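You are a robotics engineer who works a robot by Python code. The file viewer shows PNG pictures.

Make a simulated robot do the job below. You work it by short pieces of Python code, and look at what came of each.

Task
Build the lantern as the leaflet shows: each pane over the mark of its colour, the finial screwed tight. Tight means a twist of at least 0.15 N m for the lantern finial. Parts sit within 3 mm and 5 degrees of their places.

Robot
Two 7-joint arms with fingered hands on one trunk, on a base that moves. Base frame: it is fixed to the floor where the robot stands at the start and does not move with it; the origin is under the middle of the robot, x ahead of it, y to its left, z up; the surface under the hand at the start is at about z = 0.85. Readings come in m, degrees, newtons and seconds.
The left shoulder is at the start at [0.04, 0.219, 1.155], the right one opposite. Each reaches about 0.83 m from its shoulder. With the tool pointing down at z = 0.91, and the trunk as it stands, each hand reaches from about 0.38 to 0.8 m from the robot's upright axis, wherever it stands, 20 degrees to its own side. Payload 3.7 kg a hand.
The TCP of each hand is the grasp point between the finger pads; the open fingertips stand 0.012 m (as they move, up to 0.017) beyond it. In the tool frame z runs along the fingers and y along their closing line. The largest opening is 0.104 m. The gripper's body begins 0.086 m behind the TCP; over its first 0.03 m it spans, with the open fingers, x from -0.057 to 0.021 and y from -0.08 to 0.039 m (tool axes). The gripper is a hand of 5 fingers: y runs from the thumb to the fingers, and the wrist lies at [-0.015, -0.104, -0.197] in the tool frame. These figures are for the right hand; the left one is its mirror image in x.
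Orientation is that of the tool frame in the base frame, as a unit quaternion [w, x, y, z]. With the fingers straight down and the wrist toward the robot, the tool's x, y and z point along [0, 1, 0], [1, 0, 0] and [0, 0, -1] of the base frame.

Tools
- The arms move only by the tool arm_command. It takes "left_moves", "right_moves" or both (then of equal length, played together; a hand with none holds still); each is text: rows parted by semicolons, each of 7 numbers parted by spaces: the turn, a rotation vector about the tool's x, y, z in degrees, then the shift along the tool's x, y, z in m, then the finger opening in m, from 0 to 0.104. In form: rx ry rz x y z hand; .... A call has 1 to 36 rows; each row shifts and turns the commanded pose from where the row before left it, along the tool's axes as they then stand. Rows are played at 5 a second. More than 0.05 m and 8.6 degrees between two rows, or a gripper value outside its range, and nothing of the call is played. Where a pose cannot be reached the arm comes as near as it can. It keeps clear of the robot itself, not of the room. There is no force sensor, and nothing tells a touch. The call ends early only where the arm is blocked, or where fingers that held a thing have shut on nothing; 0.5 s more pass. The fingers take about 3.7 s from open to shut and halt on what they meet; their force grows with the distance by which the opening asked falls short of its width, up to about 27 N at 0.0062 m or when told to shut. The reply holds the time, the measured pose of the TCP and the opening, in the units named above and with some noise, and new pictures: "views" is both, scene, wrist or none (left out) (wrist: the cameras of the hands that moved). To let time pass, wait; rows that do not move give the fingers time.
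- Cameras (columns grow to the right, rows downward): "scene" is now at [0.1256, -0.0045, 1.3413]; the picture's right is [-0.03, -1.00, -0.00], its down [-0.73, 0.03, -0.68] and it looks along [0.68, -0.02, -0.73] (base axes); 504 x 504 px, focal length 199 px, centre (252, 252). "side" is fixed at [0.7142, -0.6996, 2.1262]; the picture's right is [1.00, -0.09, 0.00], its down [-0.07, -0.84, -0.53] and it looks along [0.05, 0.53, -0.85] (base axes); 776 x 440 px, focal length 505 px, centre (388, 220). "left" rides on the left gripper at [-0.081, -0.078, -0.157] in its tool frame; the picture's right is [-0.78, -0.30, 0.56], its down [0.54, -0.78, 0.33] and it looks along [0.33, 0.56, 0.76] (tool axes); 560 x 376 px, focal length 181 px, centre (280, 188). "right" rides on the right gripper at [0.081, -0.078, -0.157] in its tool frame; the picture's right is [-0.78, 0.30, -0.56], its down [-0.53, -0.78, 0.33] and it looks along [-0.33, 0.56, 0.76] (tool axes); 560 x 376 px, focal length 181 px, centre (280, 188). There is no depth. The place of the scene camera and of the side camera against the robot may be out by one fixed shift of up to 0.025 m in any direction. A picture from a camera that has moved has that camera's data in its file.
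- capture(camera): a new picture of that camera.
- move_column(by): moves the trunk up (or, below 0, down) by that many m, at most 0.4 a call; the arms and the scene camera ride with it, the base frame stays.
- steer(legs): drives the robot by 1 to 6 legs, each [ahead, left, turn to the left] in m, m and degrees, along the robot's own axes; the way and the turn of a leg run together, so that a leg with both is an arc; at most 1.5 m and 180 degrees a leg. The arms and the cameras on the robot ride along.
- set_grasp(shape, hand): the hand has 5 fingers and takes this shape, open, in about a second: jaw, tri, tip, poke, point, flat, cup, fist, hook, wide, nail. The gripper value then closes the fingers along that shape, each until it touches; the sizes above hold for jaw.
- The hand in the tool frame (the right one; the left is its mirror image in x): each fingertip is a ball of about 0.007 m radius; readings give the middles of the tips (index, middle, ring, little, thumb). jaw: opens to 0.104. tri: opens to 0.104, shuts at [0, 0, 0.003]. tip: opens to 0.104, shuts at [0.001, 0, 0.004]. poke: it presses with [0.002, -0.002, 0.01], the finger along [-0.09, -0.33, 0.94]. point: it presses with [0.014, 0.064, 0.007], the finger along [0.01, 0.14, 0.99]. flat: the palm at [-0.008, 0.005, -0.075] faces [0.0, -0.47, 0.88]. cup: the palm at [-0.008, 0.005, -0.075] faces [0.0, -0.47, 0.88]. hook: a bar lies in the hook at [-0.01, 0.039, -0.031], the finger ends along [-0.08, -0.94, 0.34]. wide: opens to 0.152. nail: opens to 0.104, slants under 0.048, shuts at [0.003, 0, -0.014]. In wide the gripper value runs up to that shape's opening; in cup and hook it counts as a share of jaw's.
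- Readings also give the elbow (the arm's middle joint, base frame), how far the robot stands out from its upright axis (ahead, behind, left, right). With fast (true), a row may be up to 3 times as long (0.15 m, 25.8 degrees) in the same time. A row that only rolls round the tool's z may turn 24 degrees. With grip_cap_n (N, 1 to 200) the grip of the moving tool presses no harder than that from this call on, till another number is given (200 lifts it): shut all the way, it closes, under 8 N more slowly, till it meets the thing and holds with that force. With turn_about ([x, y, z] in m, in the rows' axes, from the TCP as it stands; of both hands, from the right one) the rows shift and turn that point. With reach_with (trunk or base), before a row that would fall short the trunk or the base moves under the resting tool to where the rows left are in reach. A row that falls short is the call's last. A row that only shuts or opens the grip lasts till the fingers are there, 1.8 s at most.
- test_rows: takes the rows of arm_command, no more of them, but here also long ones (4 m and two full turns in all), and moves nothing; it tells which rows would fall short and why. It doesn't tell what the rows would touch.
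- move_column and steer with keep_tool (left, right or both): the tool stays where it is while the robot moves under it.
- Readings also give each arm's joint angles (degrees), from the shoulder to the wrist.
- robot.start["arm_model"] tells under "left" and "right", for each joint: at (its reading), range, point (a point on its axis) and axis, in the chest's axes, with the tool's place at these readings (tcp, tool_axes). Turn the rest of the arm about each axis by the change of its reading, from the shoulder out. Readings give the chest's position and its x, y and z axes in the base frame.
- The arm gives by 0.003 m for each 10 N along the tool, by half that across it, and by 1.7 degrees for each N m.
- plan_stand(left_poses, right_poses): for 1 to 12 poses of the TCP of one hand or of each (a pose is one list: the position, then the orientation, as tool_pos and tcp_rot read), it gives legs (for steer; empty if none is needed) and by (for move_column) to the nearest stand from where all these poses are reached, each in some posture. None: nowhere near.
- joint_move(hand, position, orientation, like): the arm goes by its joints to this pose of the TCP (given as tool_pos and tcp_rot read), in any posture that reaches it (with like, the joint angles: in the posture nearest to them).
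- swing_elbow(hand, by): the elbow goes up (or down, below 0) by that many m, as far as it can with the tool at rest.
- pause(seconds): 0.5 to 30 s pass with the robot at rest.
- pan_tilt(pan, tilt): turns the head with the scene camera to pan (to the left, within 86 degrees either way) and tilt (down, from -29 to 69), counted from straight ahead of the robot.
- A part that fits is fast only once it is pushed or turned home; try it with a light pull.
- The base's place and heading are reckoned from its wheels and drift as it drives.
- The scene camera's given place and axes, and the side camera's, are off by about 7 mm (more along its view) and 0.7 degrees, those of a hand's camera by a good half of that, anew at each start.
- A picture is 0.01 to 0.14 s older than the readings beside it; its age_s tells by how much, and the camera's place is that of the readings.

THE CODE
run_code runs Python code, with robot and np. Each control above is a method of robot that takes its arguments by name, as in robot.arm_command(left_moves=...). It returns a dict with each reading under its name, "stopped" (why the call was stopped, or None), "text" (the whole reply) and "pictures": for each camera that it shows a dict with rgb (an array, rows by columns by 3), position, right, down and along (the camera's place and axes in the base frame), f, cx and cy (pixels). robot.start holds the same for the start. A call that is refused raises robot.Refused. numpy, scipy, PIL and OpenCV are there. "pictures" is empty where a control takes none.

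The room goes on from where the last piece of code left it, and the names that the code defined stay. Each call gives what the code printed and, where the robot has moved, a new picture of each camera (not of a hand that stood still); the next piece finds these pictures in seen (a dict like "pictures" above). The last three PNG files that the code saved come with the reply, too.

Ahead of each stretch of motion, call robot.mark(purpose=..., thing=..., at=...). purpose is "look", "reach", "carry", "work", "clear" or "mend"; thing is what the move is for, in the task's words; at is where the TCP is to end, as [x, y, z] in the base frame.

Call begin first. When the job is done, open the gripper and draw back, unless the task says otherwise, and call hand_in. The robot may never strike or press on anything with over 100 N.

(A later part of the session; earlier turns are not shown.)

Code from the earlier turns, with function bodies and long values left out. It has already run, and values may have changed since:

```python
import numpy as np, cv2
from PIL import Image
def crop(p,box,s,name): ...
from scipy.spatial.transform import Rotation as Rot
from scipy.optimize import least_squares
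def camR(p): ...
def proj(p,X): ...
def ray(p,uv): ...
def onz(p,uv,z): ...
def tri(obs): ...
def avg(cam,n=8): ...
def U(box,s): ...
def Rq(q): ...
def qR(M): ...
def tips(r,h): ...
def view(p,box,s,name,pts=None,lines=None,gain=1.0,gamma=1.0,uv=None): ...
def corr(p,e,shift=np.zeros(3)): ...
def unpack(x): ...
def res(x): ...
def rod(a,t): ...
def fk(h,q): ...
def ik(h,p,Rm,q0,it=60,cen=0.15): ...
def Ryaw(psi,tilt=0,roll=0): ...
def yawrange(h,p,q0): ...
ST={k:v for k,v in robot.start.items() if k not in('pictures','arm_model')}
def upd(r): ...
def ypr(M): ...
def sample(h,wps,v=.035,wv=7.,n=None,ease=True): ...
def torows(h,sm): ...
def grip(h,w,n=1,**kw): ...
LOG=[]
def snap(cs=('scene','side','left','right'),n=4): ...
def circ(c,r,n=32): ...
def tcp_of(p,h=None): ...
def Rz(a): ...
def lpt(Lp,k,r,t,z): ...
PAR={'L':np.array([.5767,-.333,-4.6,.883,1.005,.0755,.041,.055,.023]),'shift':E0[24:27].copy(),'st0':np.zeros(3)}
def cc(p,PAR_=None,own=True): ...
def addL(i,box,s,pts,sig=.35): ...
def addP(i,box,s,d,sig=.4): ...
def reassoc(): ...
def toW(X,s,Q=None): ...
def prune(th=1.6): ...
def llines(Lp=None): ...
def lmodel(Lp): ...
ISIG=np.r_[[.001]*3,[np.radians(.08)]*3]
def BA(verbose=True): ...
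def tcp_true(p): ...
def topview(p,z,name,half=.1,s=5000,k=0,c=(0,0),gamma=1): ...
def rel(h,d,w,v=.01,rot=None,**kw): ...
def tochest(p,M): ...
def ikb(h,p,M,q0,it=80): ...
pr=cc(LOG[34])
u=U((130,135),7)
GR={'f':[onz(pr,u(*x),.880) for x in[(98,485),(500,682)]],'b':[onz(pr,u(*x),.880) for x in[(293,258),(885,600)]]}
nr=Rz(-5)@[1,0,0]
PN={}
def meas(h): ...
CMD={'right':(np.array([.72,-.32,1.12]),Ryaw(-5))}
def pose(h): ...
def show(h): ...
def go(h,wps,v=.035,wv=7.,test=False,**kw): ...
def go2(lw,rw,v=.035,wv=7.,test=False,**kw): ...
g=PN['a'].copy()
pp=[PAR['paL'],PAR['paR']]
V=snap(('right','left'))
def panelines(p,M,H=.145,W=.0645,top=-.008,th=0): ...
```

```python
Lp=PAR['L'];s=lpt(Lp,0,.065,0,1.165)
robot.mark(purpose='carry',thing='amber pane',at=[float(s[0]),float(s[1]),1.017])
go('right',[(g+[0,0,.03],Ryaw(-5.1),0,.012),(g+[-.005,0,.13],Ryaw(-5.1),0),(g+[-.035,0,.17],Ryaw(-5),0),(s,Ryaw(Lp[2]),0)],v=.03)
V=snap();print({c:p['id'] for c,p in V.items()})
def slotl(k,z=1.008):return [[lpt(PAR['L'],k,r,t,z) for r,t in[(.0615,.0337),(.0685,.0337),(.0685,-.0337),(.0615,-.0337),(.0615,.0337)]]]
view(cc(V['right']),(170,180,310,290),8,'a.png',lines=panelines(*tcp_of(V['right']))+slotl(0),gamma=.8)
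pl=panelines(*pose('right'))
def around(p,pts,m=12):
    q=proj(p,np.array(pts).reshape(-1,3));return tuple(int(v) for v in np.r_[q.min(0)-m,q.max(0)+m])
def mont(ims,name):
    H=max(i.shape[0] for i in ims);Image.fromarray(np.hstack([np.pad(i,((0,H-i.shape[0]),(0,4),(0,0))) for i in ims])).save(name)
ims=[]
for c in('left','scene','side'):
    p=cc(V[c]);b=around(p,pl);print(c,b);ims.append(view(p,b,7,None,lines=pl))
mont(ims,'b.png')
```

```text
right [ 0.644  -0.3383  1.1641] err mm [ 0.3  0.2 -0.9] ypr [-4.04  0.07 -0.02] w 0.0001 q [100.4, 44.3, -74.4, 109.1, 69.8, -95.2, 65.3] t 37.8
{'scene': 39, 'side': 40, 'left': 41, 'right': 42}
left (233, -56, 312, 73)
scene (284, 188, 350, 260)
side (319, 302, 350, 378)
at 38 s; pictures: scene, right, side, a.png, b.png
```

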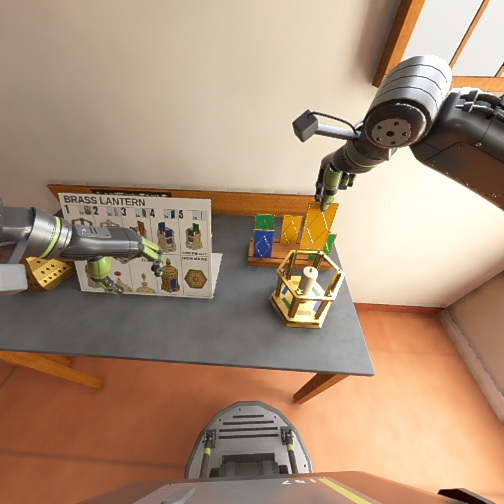

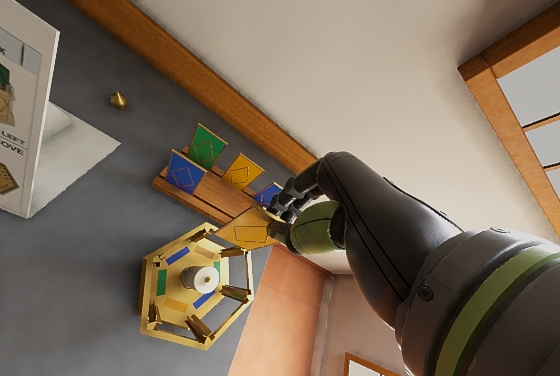

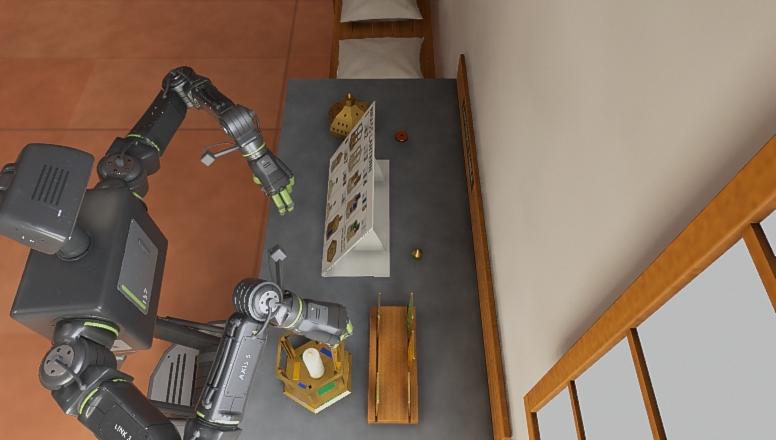

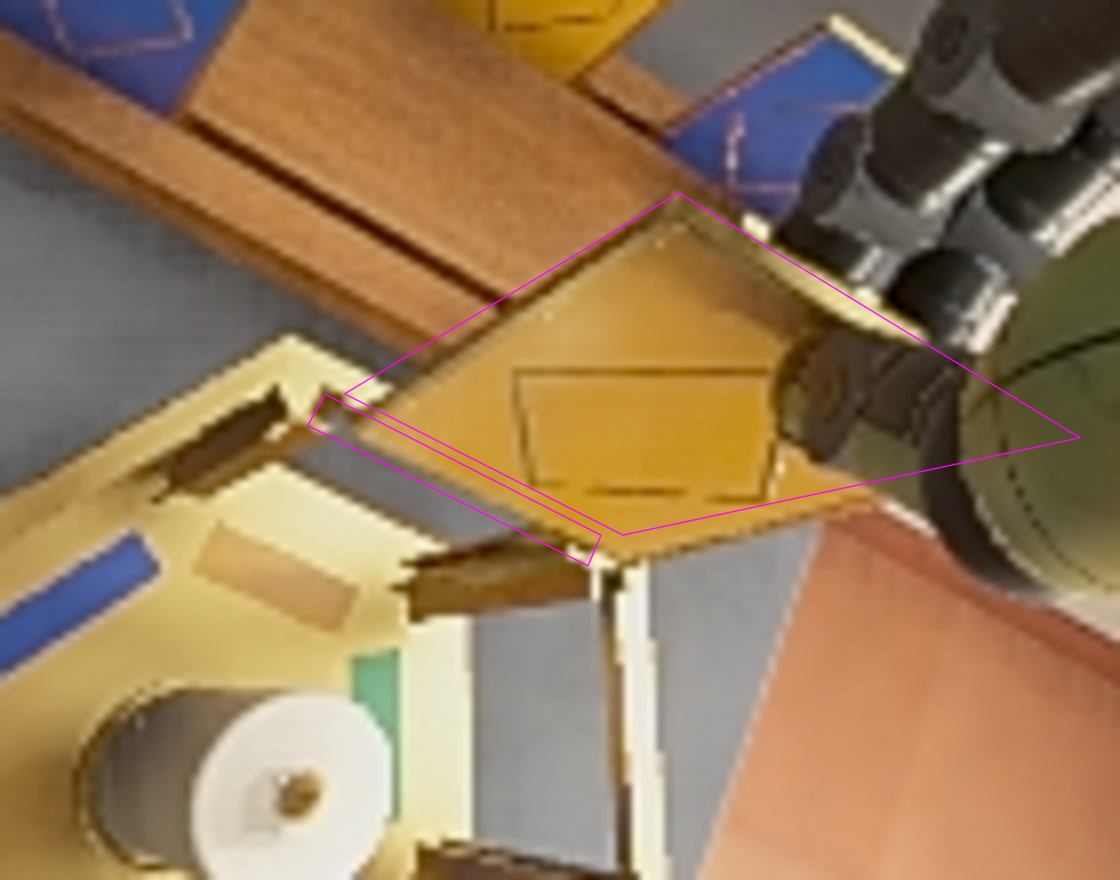

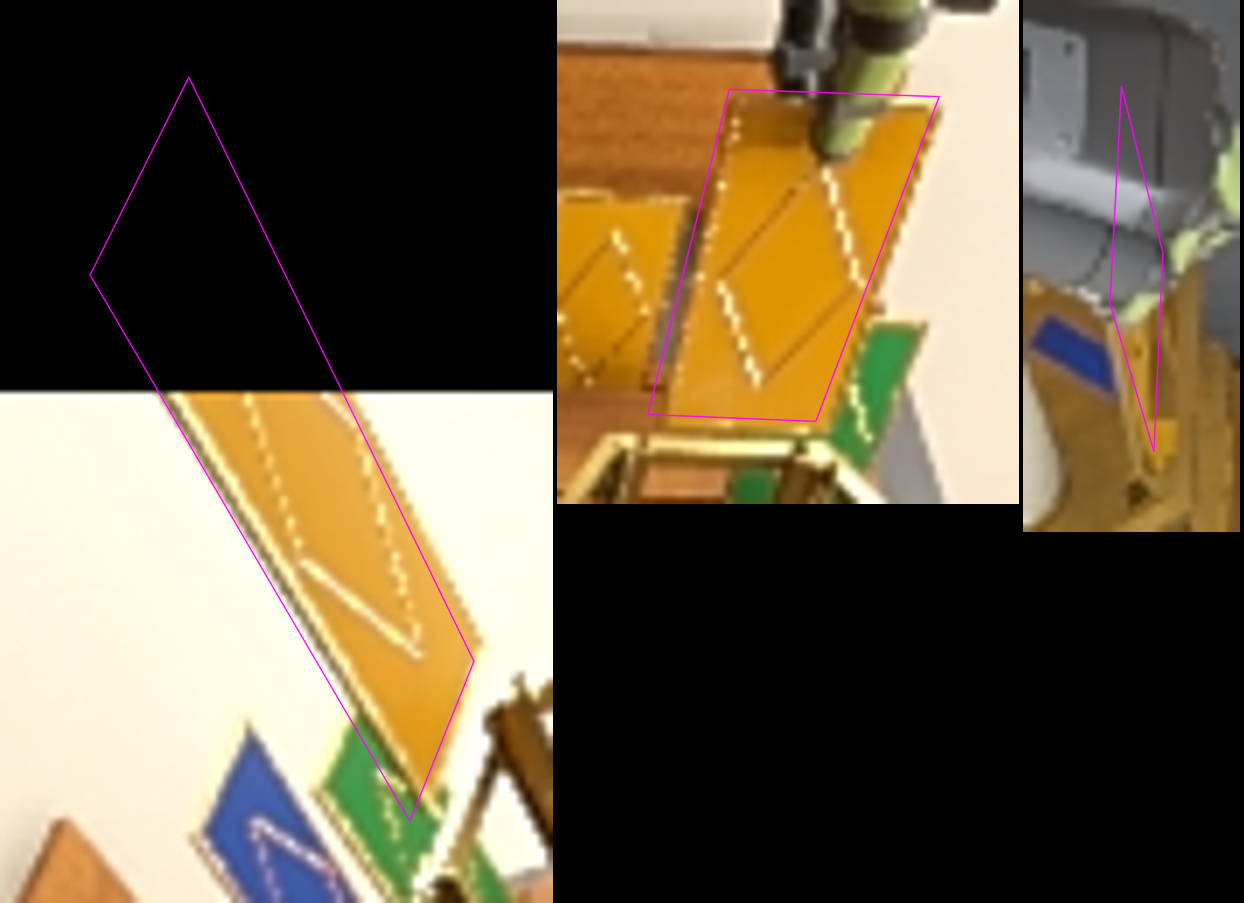

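```python
from scipy.ndimage import map_coordinates,gaussian_filter
def edgemeas(p,segs,rad=2.5,step=2.,minc=18):
    im=p['rgb'].astype(float);out=[]
    for A,B,kind in segs:
        a,b=proj(p,[A,B]);ln=np.linalg.norm(b-a);n=int(ln/step)
        if n<2:continue
        t=(b-a)/ln;nn=np.array([-t[1],t[0]])
        for f in np.linspace(0,1,n+2)[1:-1]:
            X=np.array(A)*(1-f)+np.array(B)*f;u=proj(p,X)[0]
            if not(4<u[0]<im.shape[1]-4 and 4<u[1]<im.shape[0]-4):continue
            s=np.arange(-rad-1,rad+1.01,.25)
            pr=np.mean([np.stack([map_coordinates(im[...,c],[(u[1]+s*nn[1]+o*t[1]-.5),(u[0]+s*nn[0]+o*t[0]-.5)],order=1) for c in range(3)],1) for o in(-1,0,1)],0)
            if kind=='g':ch=(pr[:,1]-pr[:,0])[:,None]
            elif kind=='b':ch=(pr[:,2]-pr[:,0])[:,None]
            else:ch=pr
            if kind in'gb' and ch.max()<25:continue
            gr=np.linalg.norm(ch[6:]-ch[:-6],axis=1);ss=s[3:-3];j=np.argmax(gr)
            if gr[j]<minc or j<2 or j>len(gr)-3:continue
            w=np.clip(gr[max(j-4,0):j+5]-.6*gr[j],0,None);d=(w*ss[max(j-4,0):j+5]).sum()/w.sum()
            out.append((X,u+d*nn,nn))
    return out
def lsegs(p):
    Lp=PAR['L'];m=lmodel(Lp);S_=[]
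    for k in range(6):
        rr=(p['position'][:2]-Lp[:2])@(Rz(Lp[2]+60*k)@[1,0,0])[:2]
        if rr<Lp[5]+.01:S_.append((m['ring%d'%k],m['ring%d'%((k-1)%6)],'e'))
        if k%3:
            for j in range(4):S_.append((m['m%d%d'%(k,j)],m['m%d%d'%(k,(j+1)%4)],'xbg'[k%3]))
    return S_
def refine(p,extra=[]):
    key='i%d'%p['id'];PAR[key]=np.zeros(6)
    for rad in(2.5,1.5):
        q=cc(p);E=edgemeas(q,lsegs(q)+extra,rad);X,u,nn=[np.array(a) for a in zip(*E)]
        def res(x):
            PAR[key]=x*ISIG;return np.r_[((proj(cc(p),X)-u)*nn).sum(1)/.5,x]
        s=least_squares(res,PAR[key]/ISIG,loss='cauchy',f_scale=1.);res(s.x)
    print(p['cam'],p['id'],'n',len(E),'mad px',round(np.median(np.abs(s.fun[:-6]))*.5,2),'corr',np.round(PAR[key]*1000,1))
    return u
ims=[]
for c in('right','left','scene'):
    u=refine(V[c]);p=cc(V[c]);ims.append(view(p,around(p,llines()[0]+llines()[2]+llines()[4]+llines()[6],6),5,None,lines=llines()[:7],uv=u))
mont(ims,'a.png')
print(tcp_true(V['right'])[0],pose('right')[0])
PD=np.array([.143,.0645,.026,.048])
def pmodel(D):
    H,W,dx,dz=D;y=-.0015
    return dict(tp=(W/2,0,0),tm=(-W/2,0,0),bp=(W/2,y,H),bm=(-W/2,y,H),dt=(0,y,H/2-dz),db=(0,y,H/2+dz),dp=(dx,y,H/2),dm=(-dx,y,H/2))
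def panefit(obs,free=False):
    pt,Mt=tcp_true(V['right'])
    def res(x):
        D=x[6:]*.001+PD if free else PD;m=pmodel(D);Rp=Rot.from_rotvec(np.radians(x[3:6])).as_matrix();o=[]
        for c,box,s,d in obs:
            X=pt+(np.array([m[k] for k in d])@Rp.T+x[:3]*.001)@Mt.T
            o.append(((proj(cc(V[c]),X)-[U(box,s)(*v) for v in d.values()])/(.35 if c=='right' else .55)).ravel())
        o.append((x[:6]-[0,0,-7,0,0,0])/[2,.7,1.5,5,3,1.5])
        return np.concatenate(o)
    s=least_squares(res,np.r_[0,0,-7,0,0,0,[0]*4*free],loss='soft_l1')
    print('pane in tool',np.round(s.x,2),'+-',np.round(np.sqrt(np.diag(np.linalg.inv(s.jac.T@s.jac))),2),'res',np.round(s.fun,1))
    return s.x
x=panefit([('right',(170,180),8,dict(dp=(513,371),dm=(768,499),db=(535,487),tp=(680,210),bp=(352,427),bm=(612,566))),
('scene',(284,188),7,dict(tp=(173,95),tm=(385,104),bp=(106,423),bm=(269,431),dt=(268,165),dp=(163,282),dm=(305,289),db=(204,388))),
('left',(233,-56),7,dict(bm=(484,645),bp=(425,808),dp=(301,561),db=(423,658)))],True)
```

```text
right 42 n 274 mad px 0.08 corr [ 0.6  1.9  0.   0.9  0.2 -0.1]
left 41 n 58 mad px 0.28 corr [-6.   4.6 -4.8  0.1 -0.2 -0.2]
scene 39 n 72 mad px 0.12 corr [ 0.3  0.3  2.8 -0.3  0.5 -0.4]
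[ 0.6432 -0.3388  1.1643] [ 0.6437 -0.3386  1.165 ]
pane in tool [-1.14 -0.43 -5.78  1.31 -0.88  0.19 -0.81 -1.66 -1.5   0.6 ] +- [0.51 0.58 0.97 0.33 0.28 0.59 1.58 0.78 0.4  0.91] res [ 0.2 -0.8 -0.7  1.7 -0.2 -1.9  0.4 -0.1 -0.3  0.1  4.8 -0.6  1.5  0.6 -0.1 -0.6 -0.5  0.6  0.4 -0.2 -0.9 -0.4 -1.3 -0.4 -0.8 -1.3 -1.1 -0.8  6.2
 -0.   6.1 -1.5  6.4  0.2  5.1 -0.3 -0.6 -0.6  0.8  0.3 -0.3  0.1]
at 38 s; pictures: a.png
```

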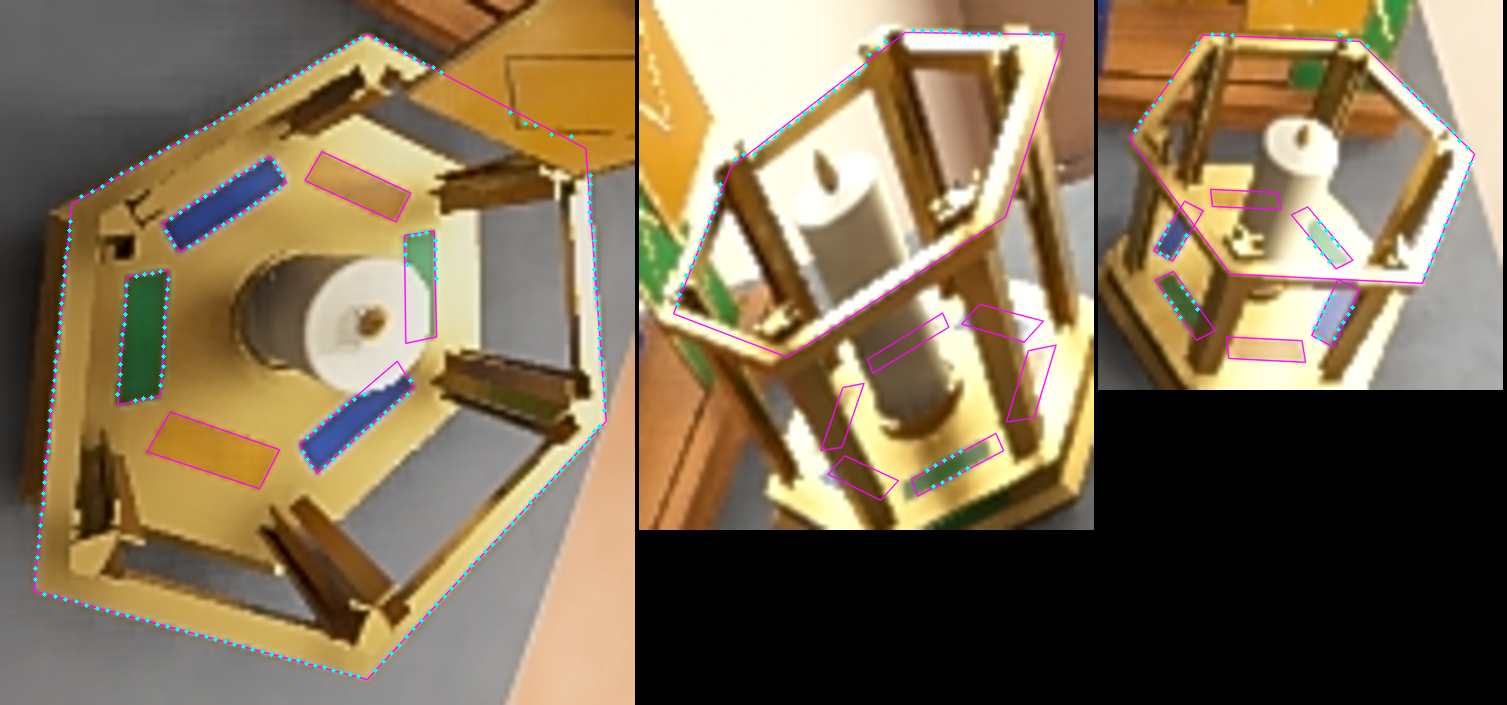

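```python
REFI={'left':(33,(205,20,450,200)),'scene':(14,(200,215,375,380))}
def track(p):
    i,b=REFI[p['cam']];r=cc(LOG[i]);g0,g1=[cv2.cvtColor(x['rgb'],cv2.COLOR_RGB2GRAY) for x in(r,p)]
    g1=np.clip(g1*(np.median(g0[b[1]:b[3],b[0]:b[2]]/(g1[b[1]:b[3],b[0]:b[2]]+1e-3))),0,255).astype(np.uint8)
    m=np.zeros_like(g0);m[b[1]:b[3],b[0]:b[2]]=255
    f=cv2.goodFeaturesToTrack(g0,120,.01,5,mask=m);f1,st,er=cv2.calcOpticalFlowPyrLK(g0,g1,f,None,winSize=(9,9),maxLevel=1)
    ok=(st[:,0]==1)&(er[:,0]<np.percentile(er,60));X=np.array([onz(r,u+.5,.93) for u in f[ok,0]]);u=f1[ok,0]+.5
    key='i%d'%p['id']
    def res(x):
        PAR[key]=x*ISIG;return np.r_[((proj(cc(p),X)-u)/.3).ravel(),x]
    s=least_squares(res,np.zeros(6),loss='cauchy');res(s.x)
    print(p['cam'],'flow',np.round(np.median(f1[ok,0]-f[ok,0],0),2),'corr',np.round(PAR[key]*1000,1))
track(V['left']);track(V['scene'])
o1=[('right',(170,180),8,dict(dp=(513,371),dm=(768,499),db=(535,487),tp=(680,210),bp=(352,427),bm=(612,566))),
('scene',(284,188),7,dict(tp=(173,95),tm=(385,104),bp=(106,423),bm=(269,431),dt=(268,165),dp=(163,282),dm=(305,289),db=(204,388))),
('left',(233,-56),7,dict(bm=(484,645),bp=(425,808),dp=(301,561),db=(423,658)))]
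x=panefit(o1,True)
def pframe(x):
    pt,Mt=tcp_true(V['right']);return pt+Mt@(x[:3]*.001),Mt@Rot.from_rotvec(np.radians(x[3:6])).as_matrix()
def plines(x,D=None):
    D=PD if D is None else D;m=pmodel(D);o,M=pframe(x);H,W=D[:2]
    return [[o+M@np.array(m[k]) for k in('dt','dp','db','dm','dt')],[o+M@np.array(k) for k in[(W/2,.0015,H),(W/2,.0015,0),(-W/2,.0015,0),(-W/2,-.0015,0),(-W/2,-.0015,H),(W/2,-.0015,H),(W/2,.0015,H)]]]
D1=PD+x[6:]*.001
mont([view(cc(V['right']),(200,200,285,262),14,None,lines=plines(x,D1)+slotl(0))],'a.png')
view(V['right'],(200,200,285,262),14,'b.png')
mont([view(cc(V['left']),(240,0,312,73),8,None,lines=plines(x,D1)),view(cc(V['scene']),(284,188,350,260),8,None,lines=plines(x,D1))],'c.png')
```

```text
left flow [ 0.04 -0.11] corr [ 0.1 -0.  -0.6 -0.2  0.1 -0.3]
scene flow [ 0.99 -0.43] corr [ 0.8 -0.2 -0.2  0.  -1.2 -0.7]
pane in tool [-0.96 -0.73 -6.7   1.29 -0.94  0.03 -0.76 -1.45 -1.56  1.08] +- [0.51 0.62 0.91 0.34 0.28 0.57 1.45 0.8  0.38 0.79] res [ 0.5 -0.5 -0.1  1.7 -0.2 -1.5  0.4 -0.3 -0.4  0.3  5.4 -0.4  1.   1.3 -0.6 -0.  -0.6  0.9  0.3  0.  -1.3 -0.1 -1.5  0.1 -1.3 -0.9 -1.4 -0.3  1.4
 -0.1  1.1 -0.9  0.3 -0.1  0.1  0.1 -0.5 -1.   0.2  0.3 -0.3  0. ]
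at 38 s; pictures: a.png, b.png, c.png
```

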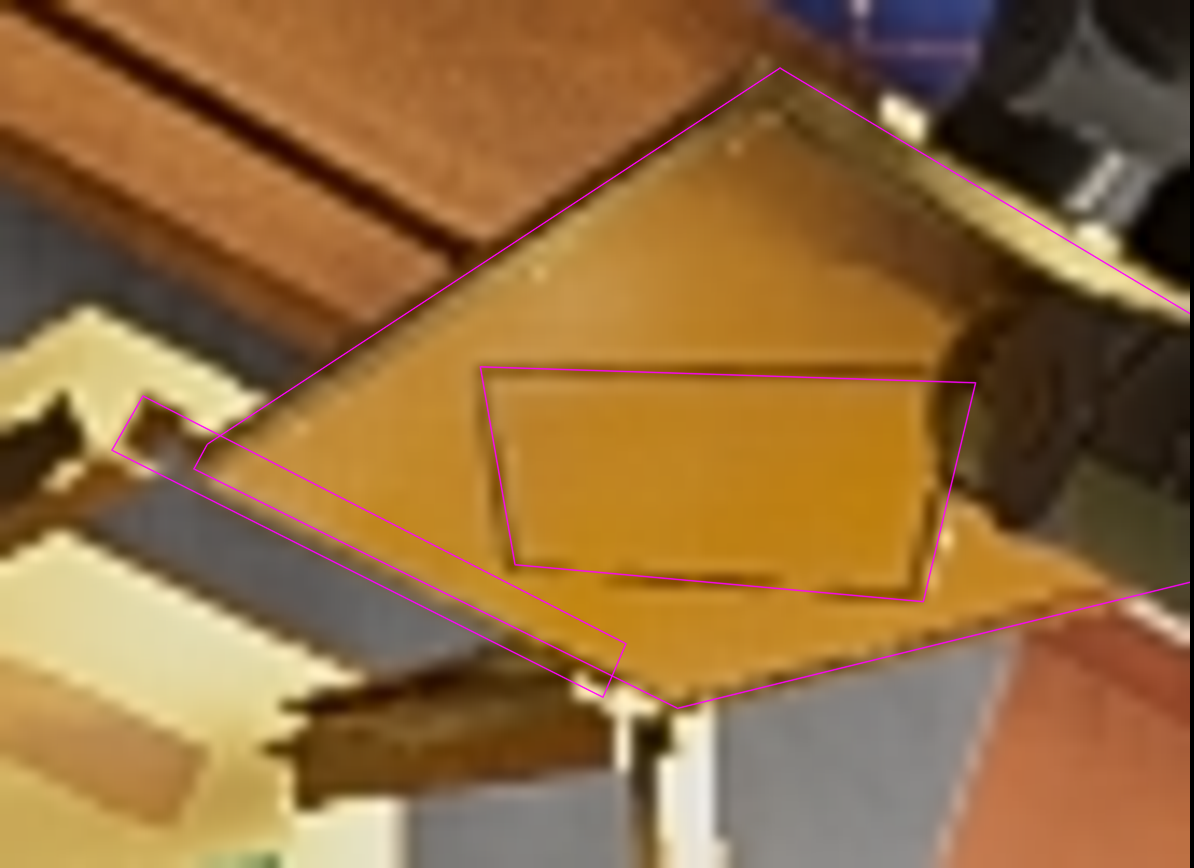

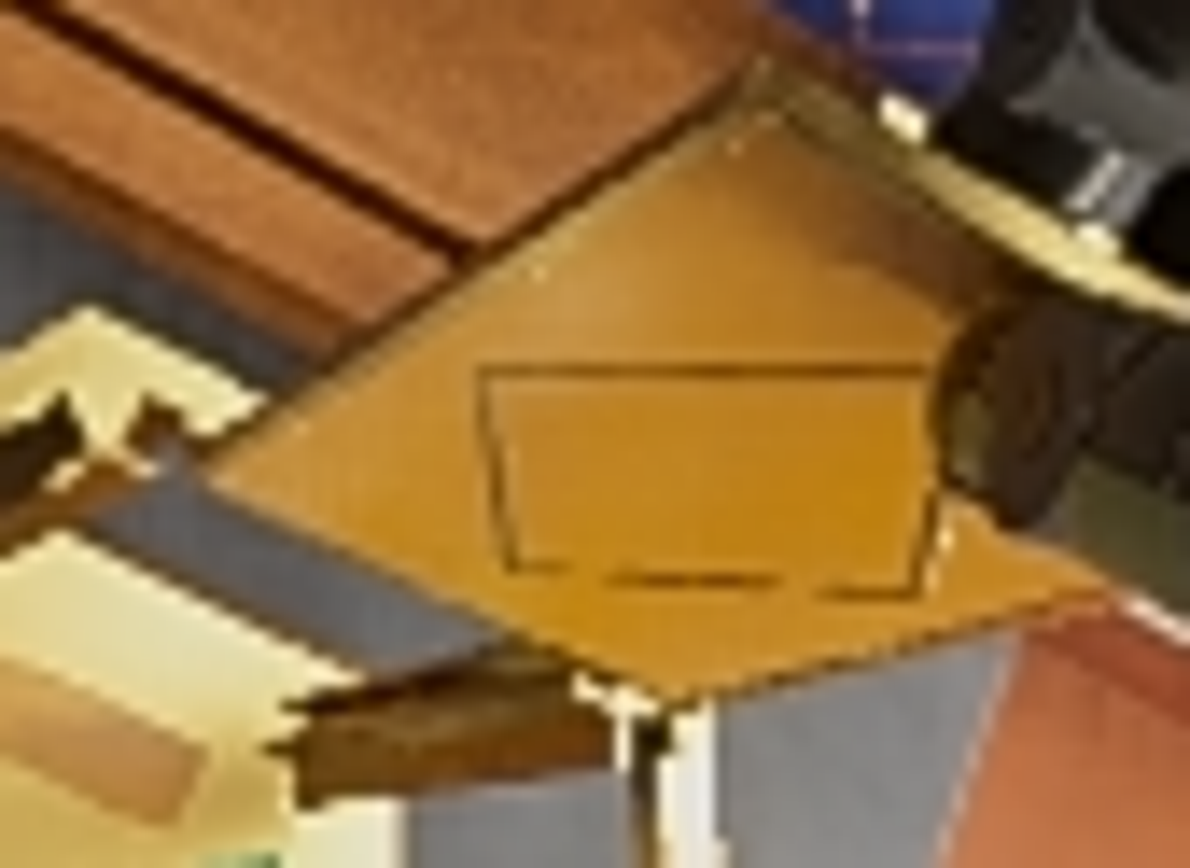

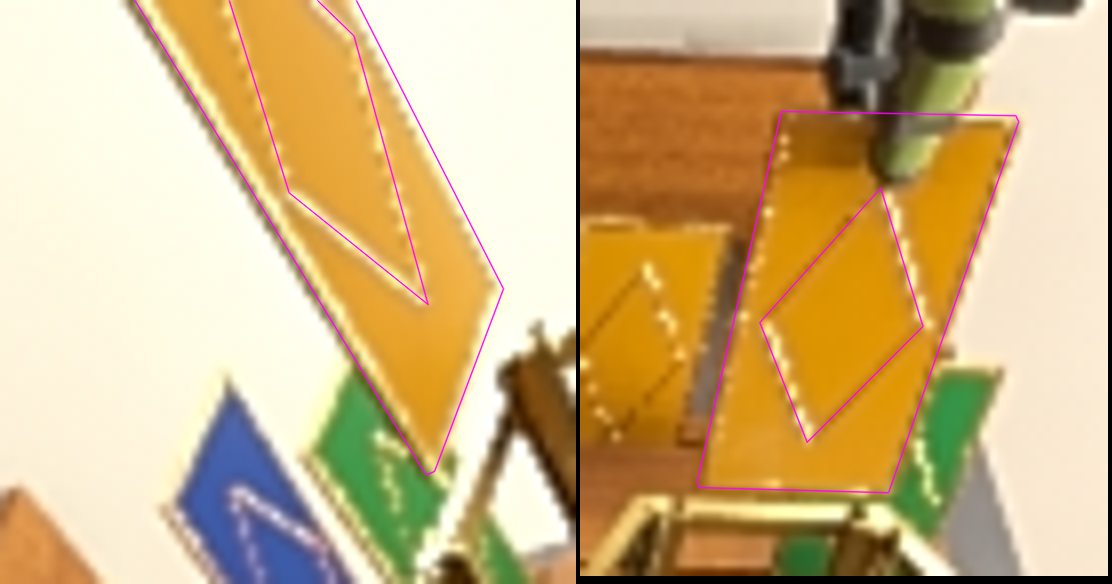

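```python
PD=np.array([.1425,.0642,.0245,.049])
o1[0]=('right',(200,200),14,dict(dp=(483,372),dm=(917,597),db=(512,570),tp=(762,82),bp=(197,473),bm=(675,708)))
x=panefit(o1)
def slotframe(k,psi):
    Lp=PAR['L'];a=Lp[2]+60*k
    a+=180*np.round((psi-a)/180);return Ryaw(a)
def report(x,k):
    o,M=pframe(x);Lp=PAR['L'];N=Rz(Lp[2]+60*k).T;c=np.r_[Lp[:2],0]
    print('top (r,t,z)',N@(o-c),'foot',N@(o+M@[0,0,PD[0]]-c),'yaw',np.round(ypr(M)[0],2))
def aim(x,k,zfoot,r=.065,t=0):
    o,M=pframe(x);foot=o+M@[0,0,PD[0]];Mg=slotframe(k,ypr(M)[0]);dR=Mg@M.T
    pt,Mt=tcp_true(V['right']);new=lpt(PAR['L'],k,r,t,zfoot)+dR@(pt-foot)
    p,Mc=pose('right');return p+new-pt,dR@Mc
report(x,0);p,M=aim(x,0,1.012);print(p,ypr(M))
go('right',[(p,M,0)],v=.008)
def look():
    global V
    V=snap(('right','left','scene'));refine(V['right']);track(V['left']);track(V['scene'])
    print('true tcp',tcp_true(V['right'])[0],'cmd',pose('right')[0])
def pview(x,k,s=14):
    view(cc(V['right']),(195,200,285,262),s,'a.png',lines=plines(x)+slotl(k))
    ims=[]
    for c in('left','scene'):
        p=cc(V[c]);b=list(around(p,plines(x)[1]+slotl(k)[0],10));b[1]=max(b[1],0);print(c,b);ims.append(view(p,tuple(b),8,None,lines=plines(x)))
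    mont(ims,'b.png')
look();report(x,0);pview(x,0)
```

```text
pane in tool [-0.98 -0.47 -6.62  1.43 -0.97 -0.37] +- [0.37 0.46 0.52 0.25 0.24 0.53] res [-0.8 -0.8  1.5  0.6  0.7 -0.9  0.6  0.  -1.8 -0.6  1.4  0.4  0.5  1.4 -0.2 -0.2 -0.9  1.2  0.7  0.1 -1.3 -0.  -1.5  0.2 -1.2 -0.9 -1.3 -0.2  1.6
 -0.2  1.3 -0.4  0.5  0.1  0.2  0.1 -0.5 -0.7  0.3  0.3 -0.3 -0.2]
top (r,t,z) [ 0.064  -0.0013  1.1709] foot [ 0.0604 -0.0038  1.0285] yaw -3.65
[ 0.645  -0.3373  1.1486] [-4.9554 -1.4443  1.0013]
right [ 0.6461 -0.3371  1.149 ] err mm [1.1 0.1 0.4] ypr [-4.85 -1.47  0.69] w 0.0001 q [98.8, 45.4, -76.0, 111.6, 66.9, -92.7, 68.2] t 39.3
right 43 n 283 mad px 0.08 corr [ 0.6  1.7 -0.4  0.8 -0.9  0.5]
left flow [ 0.06 -0.08] corr [-0.1  0.1 -0.5 -0.   0.2 -0.3]
scene flow [ 0.89 -0.09] corr [ 0.6 -0.2 -0.2 -0.  -1.  -0.1]
true tcp [ 0.6453 -0.3376  1.1491] cmd [ 0.645  -0.3373  1.1486]
top (r,t,z) [ 0.0658 -0.      1.1557] foot [ 0.066  -0.0006  1.0132] yaw -4.45
left [242, 0, 316, 79]
scene [284, 197, 345, 264]
at 39 s; pictures: scene, right, side, a.png, b.png
```

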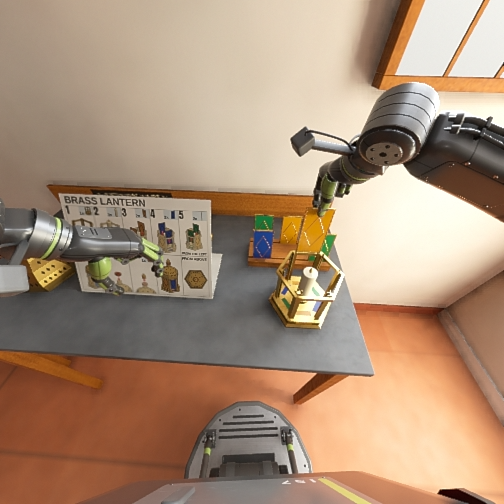

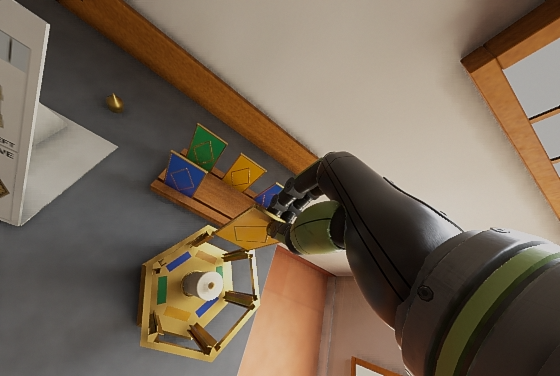

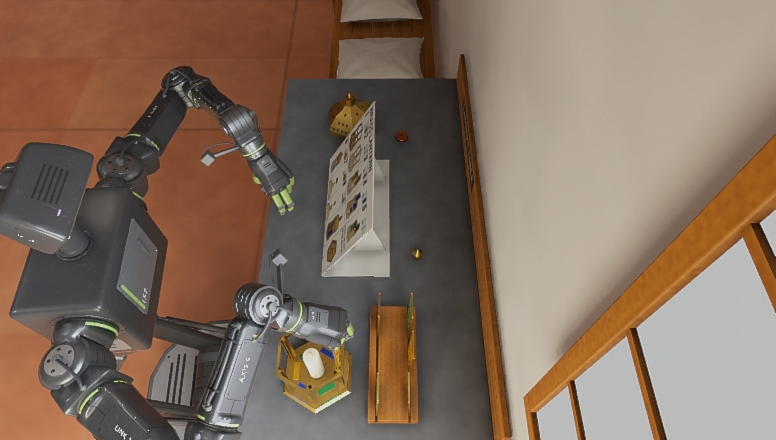

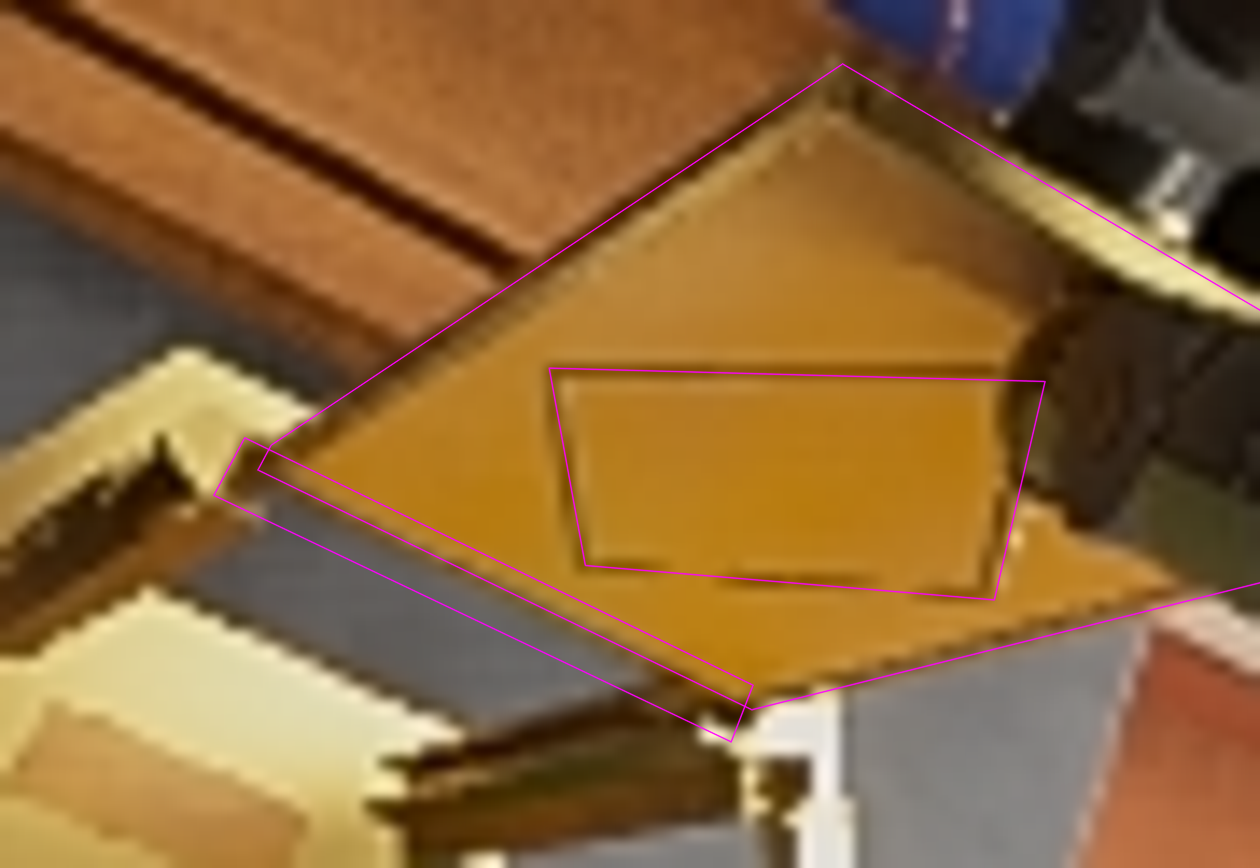

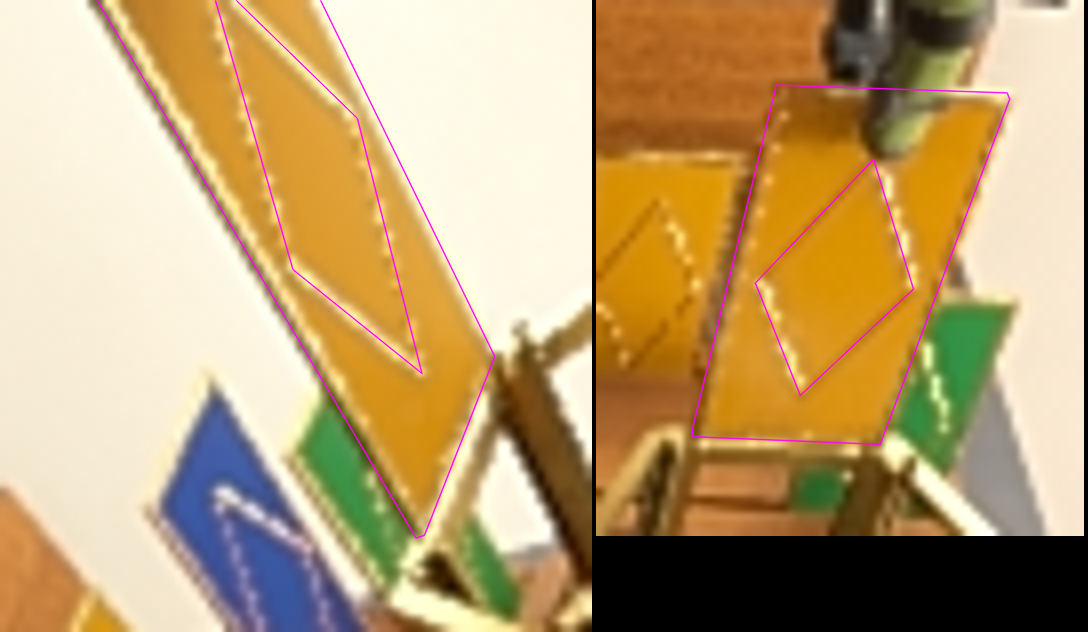

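```python
p,M=pose('right');d=Rz(Lp[2])@[-.0007,.0005,0]
go('right',[(p+d+[0,0,-.003],M,0),(p+d+[0,0,-.028],M,0)],v=.006)
look();report(x,0);pview(x,0)
```

```text
right [ 0.6426 -0.3382  1.1205] err mm [-1.7 -1.5 -0.1] ypr [-5.04 -1.54  0.73] w 0.0001 q [95.4, 46.5, -77.3, 114.0, 63.7, -90.7, 70.1] t 41.1
right 46 n 304 mad px 0.1 corr [ 0.7 -0.6  1.1  0.5 -0.9 -0.9]
left flow [ 0.   -0.05] corr [-0.1  0.  -0.5 -0.1  0.3 -0.1]
scene flow [ 0.9 -0.1] corr [ 0.7 -0.1 -0.2  0.  -0.9 -0.1]
true tcp [ 0.6436 -0.3381  1.1202] cmd [ 0.6444 -0.3367  1.1206]
top (r,t,z) [ 0.0642 -0.0006  1.1268] foot [ 0.0645 -0.0011  0.9843] yaw -4.59
left [253, 0, 319, 87]
scene [284, 208, 342, 269]
at 41 s; pictures: scene, right, side, a.png, b.png
```

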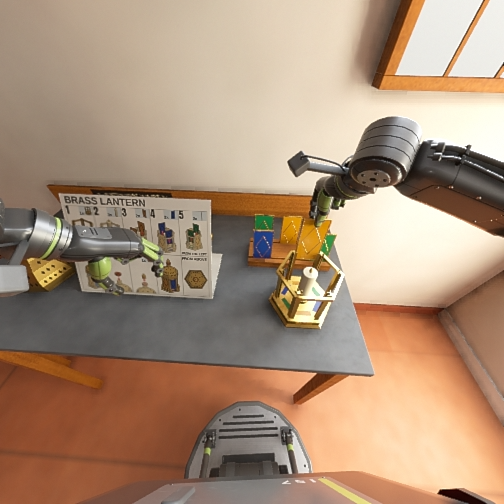

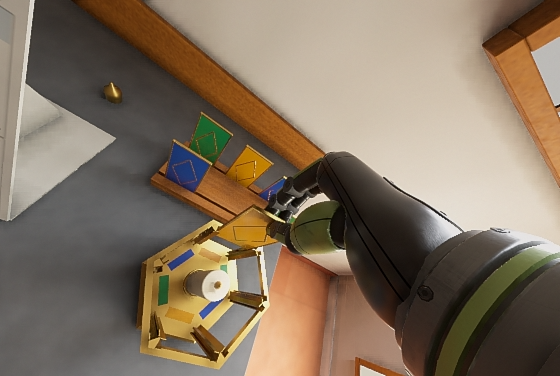

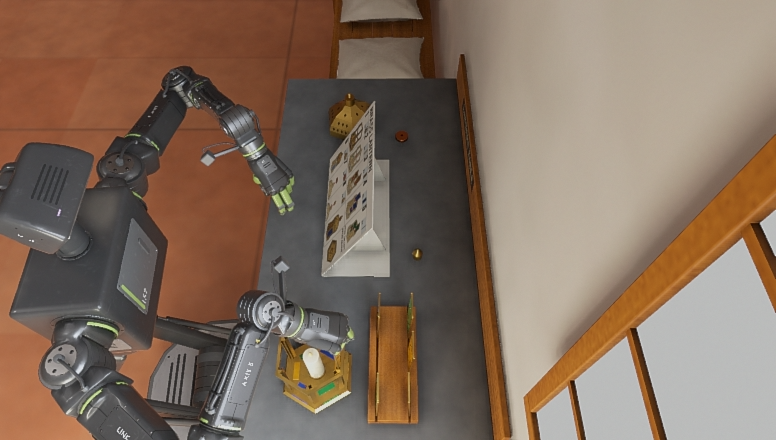

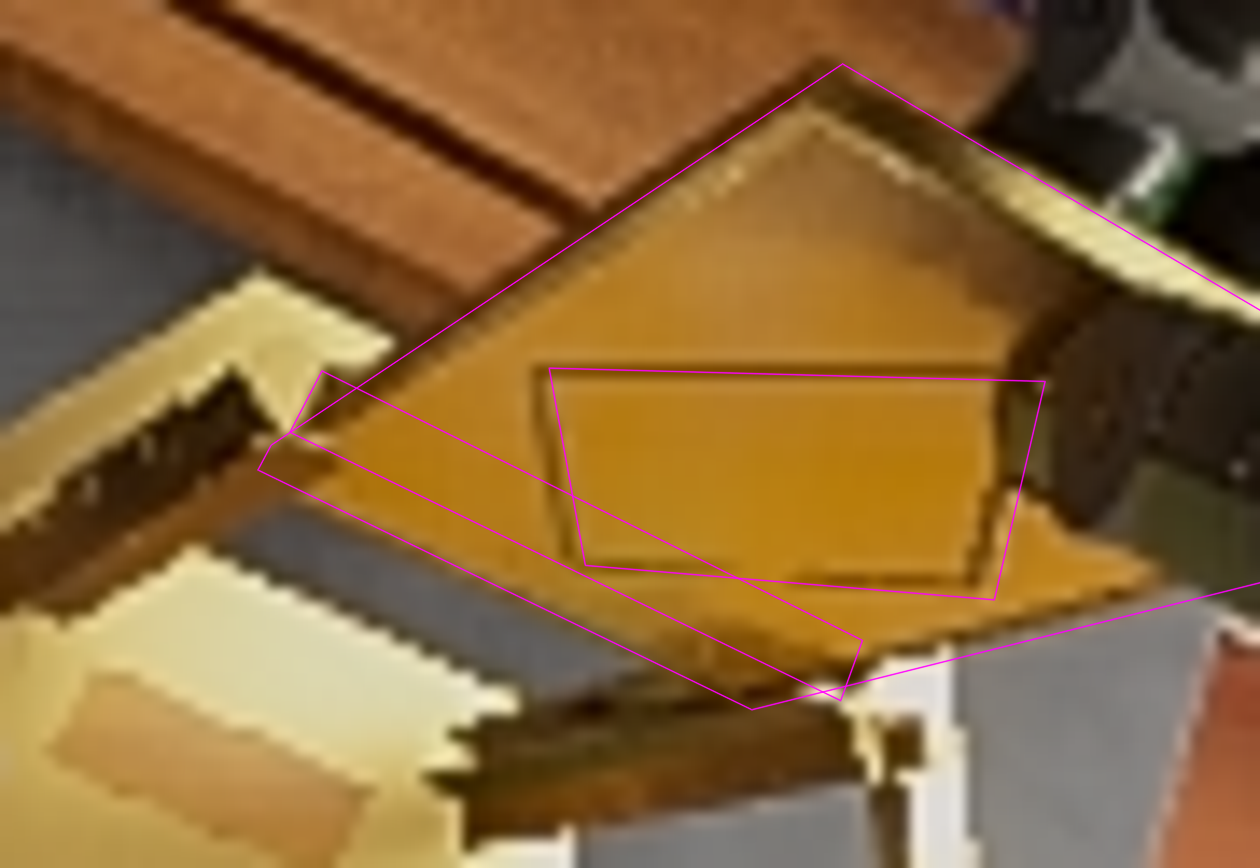

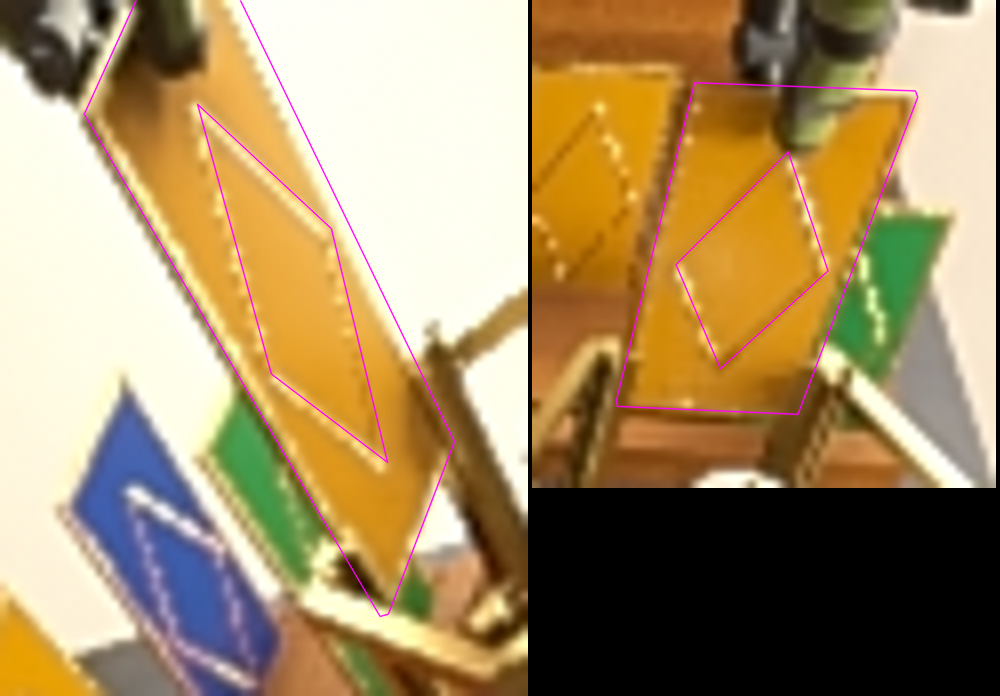

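```python
p,M=pose('right');d=Rz(Lp[2])@[.0005,.0008,0]
go('right',[(p+d+[0,0,-.02],M,0),(p+d+[0,0,-.094],M,0),(p+d+[0,0,-.1045],M,0,.005)],v=.014)
look();report(x,0);pview(x,0)
view(cc(V['right']),(175,190,325,300),8,'c.png',lines=llines()[:7],gamma=.8)
```

```text
right [ 0.6439 -0.3379  1.0178] err mm [-1.  -1.9  1.7] ypr [-4.98 -1.55  0.68] w 0.0001 q [84.9, 48.1, -84.4, 116.9, 50.7, -82.0, 75.9] t 43.6
right 49 n 312 mad px 0.13 corr [ 0.3 -1.   0.5 -0.1 -0.2 -0.2]
left flow [-0.16  0.16] corr [-2.3 -0.3 -0.7  4.8  2.  -0.5]
scene flow [ 0.8  -0.41] corr [ 0.6 -0.1  0.   0.2 -1.2 -0.2]
true tcp [ 0.6441 -0.338   1.0182] cmd [ 0.6449 -0.3359  1.0161]
top (r,t,z) [ 0.0646 -0.0004  1.0248] foot [ 0.0649 -0.0012  0.8823] yaw -4.6
left [281, 29, 334, 116]
scene [279, 237, 330, 289]
at 44 s; pictures: scene, right, side, a.png, b.png, c.png
```

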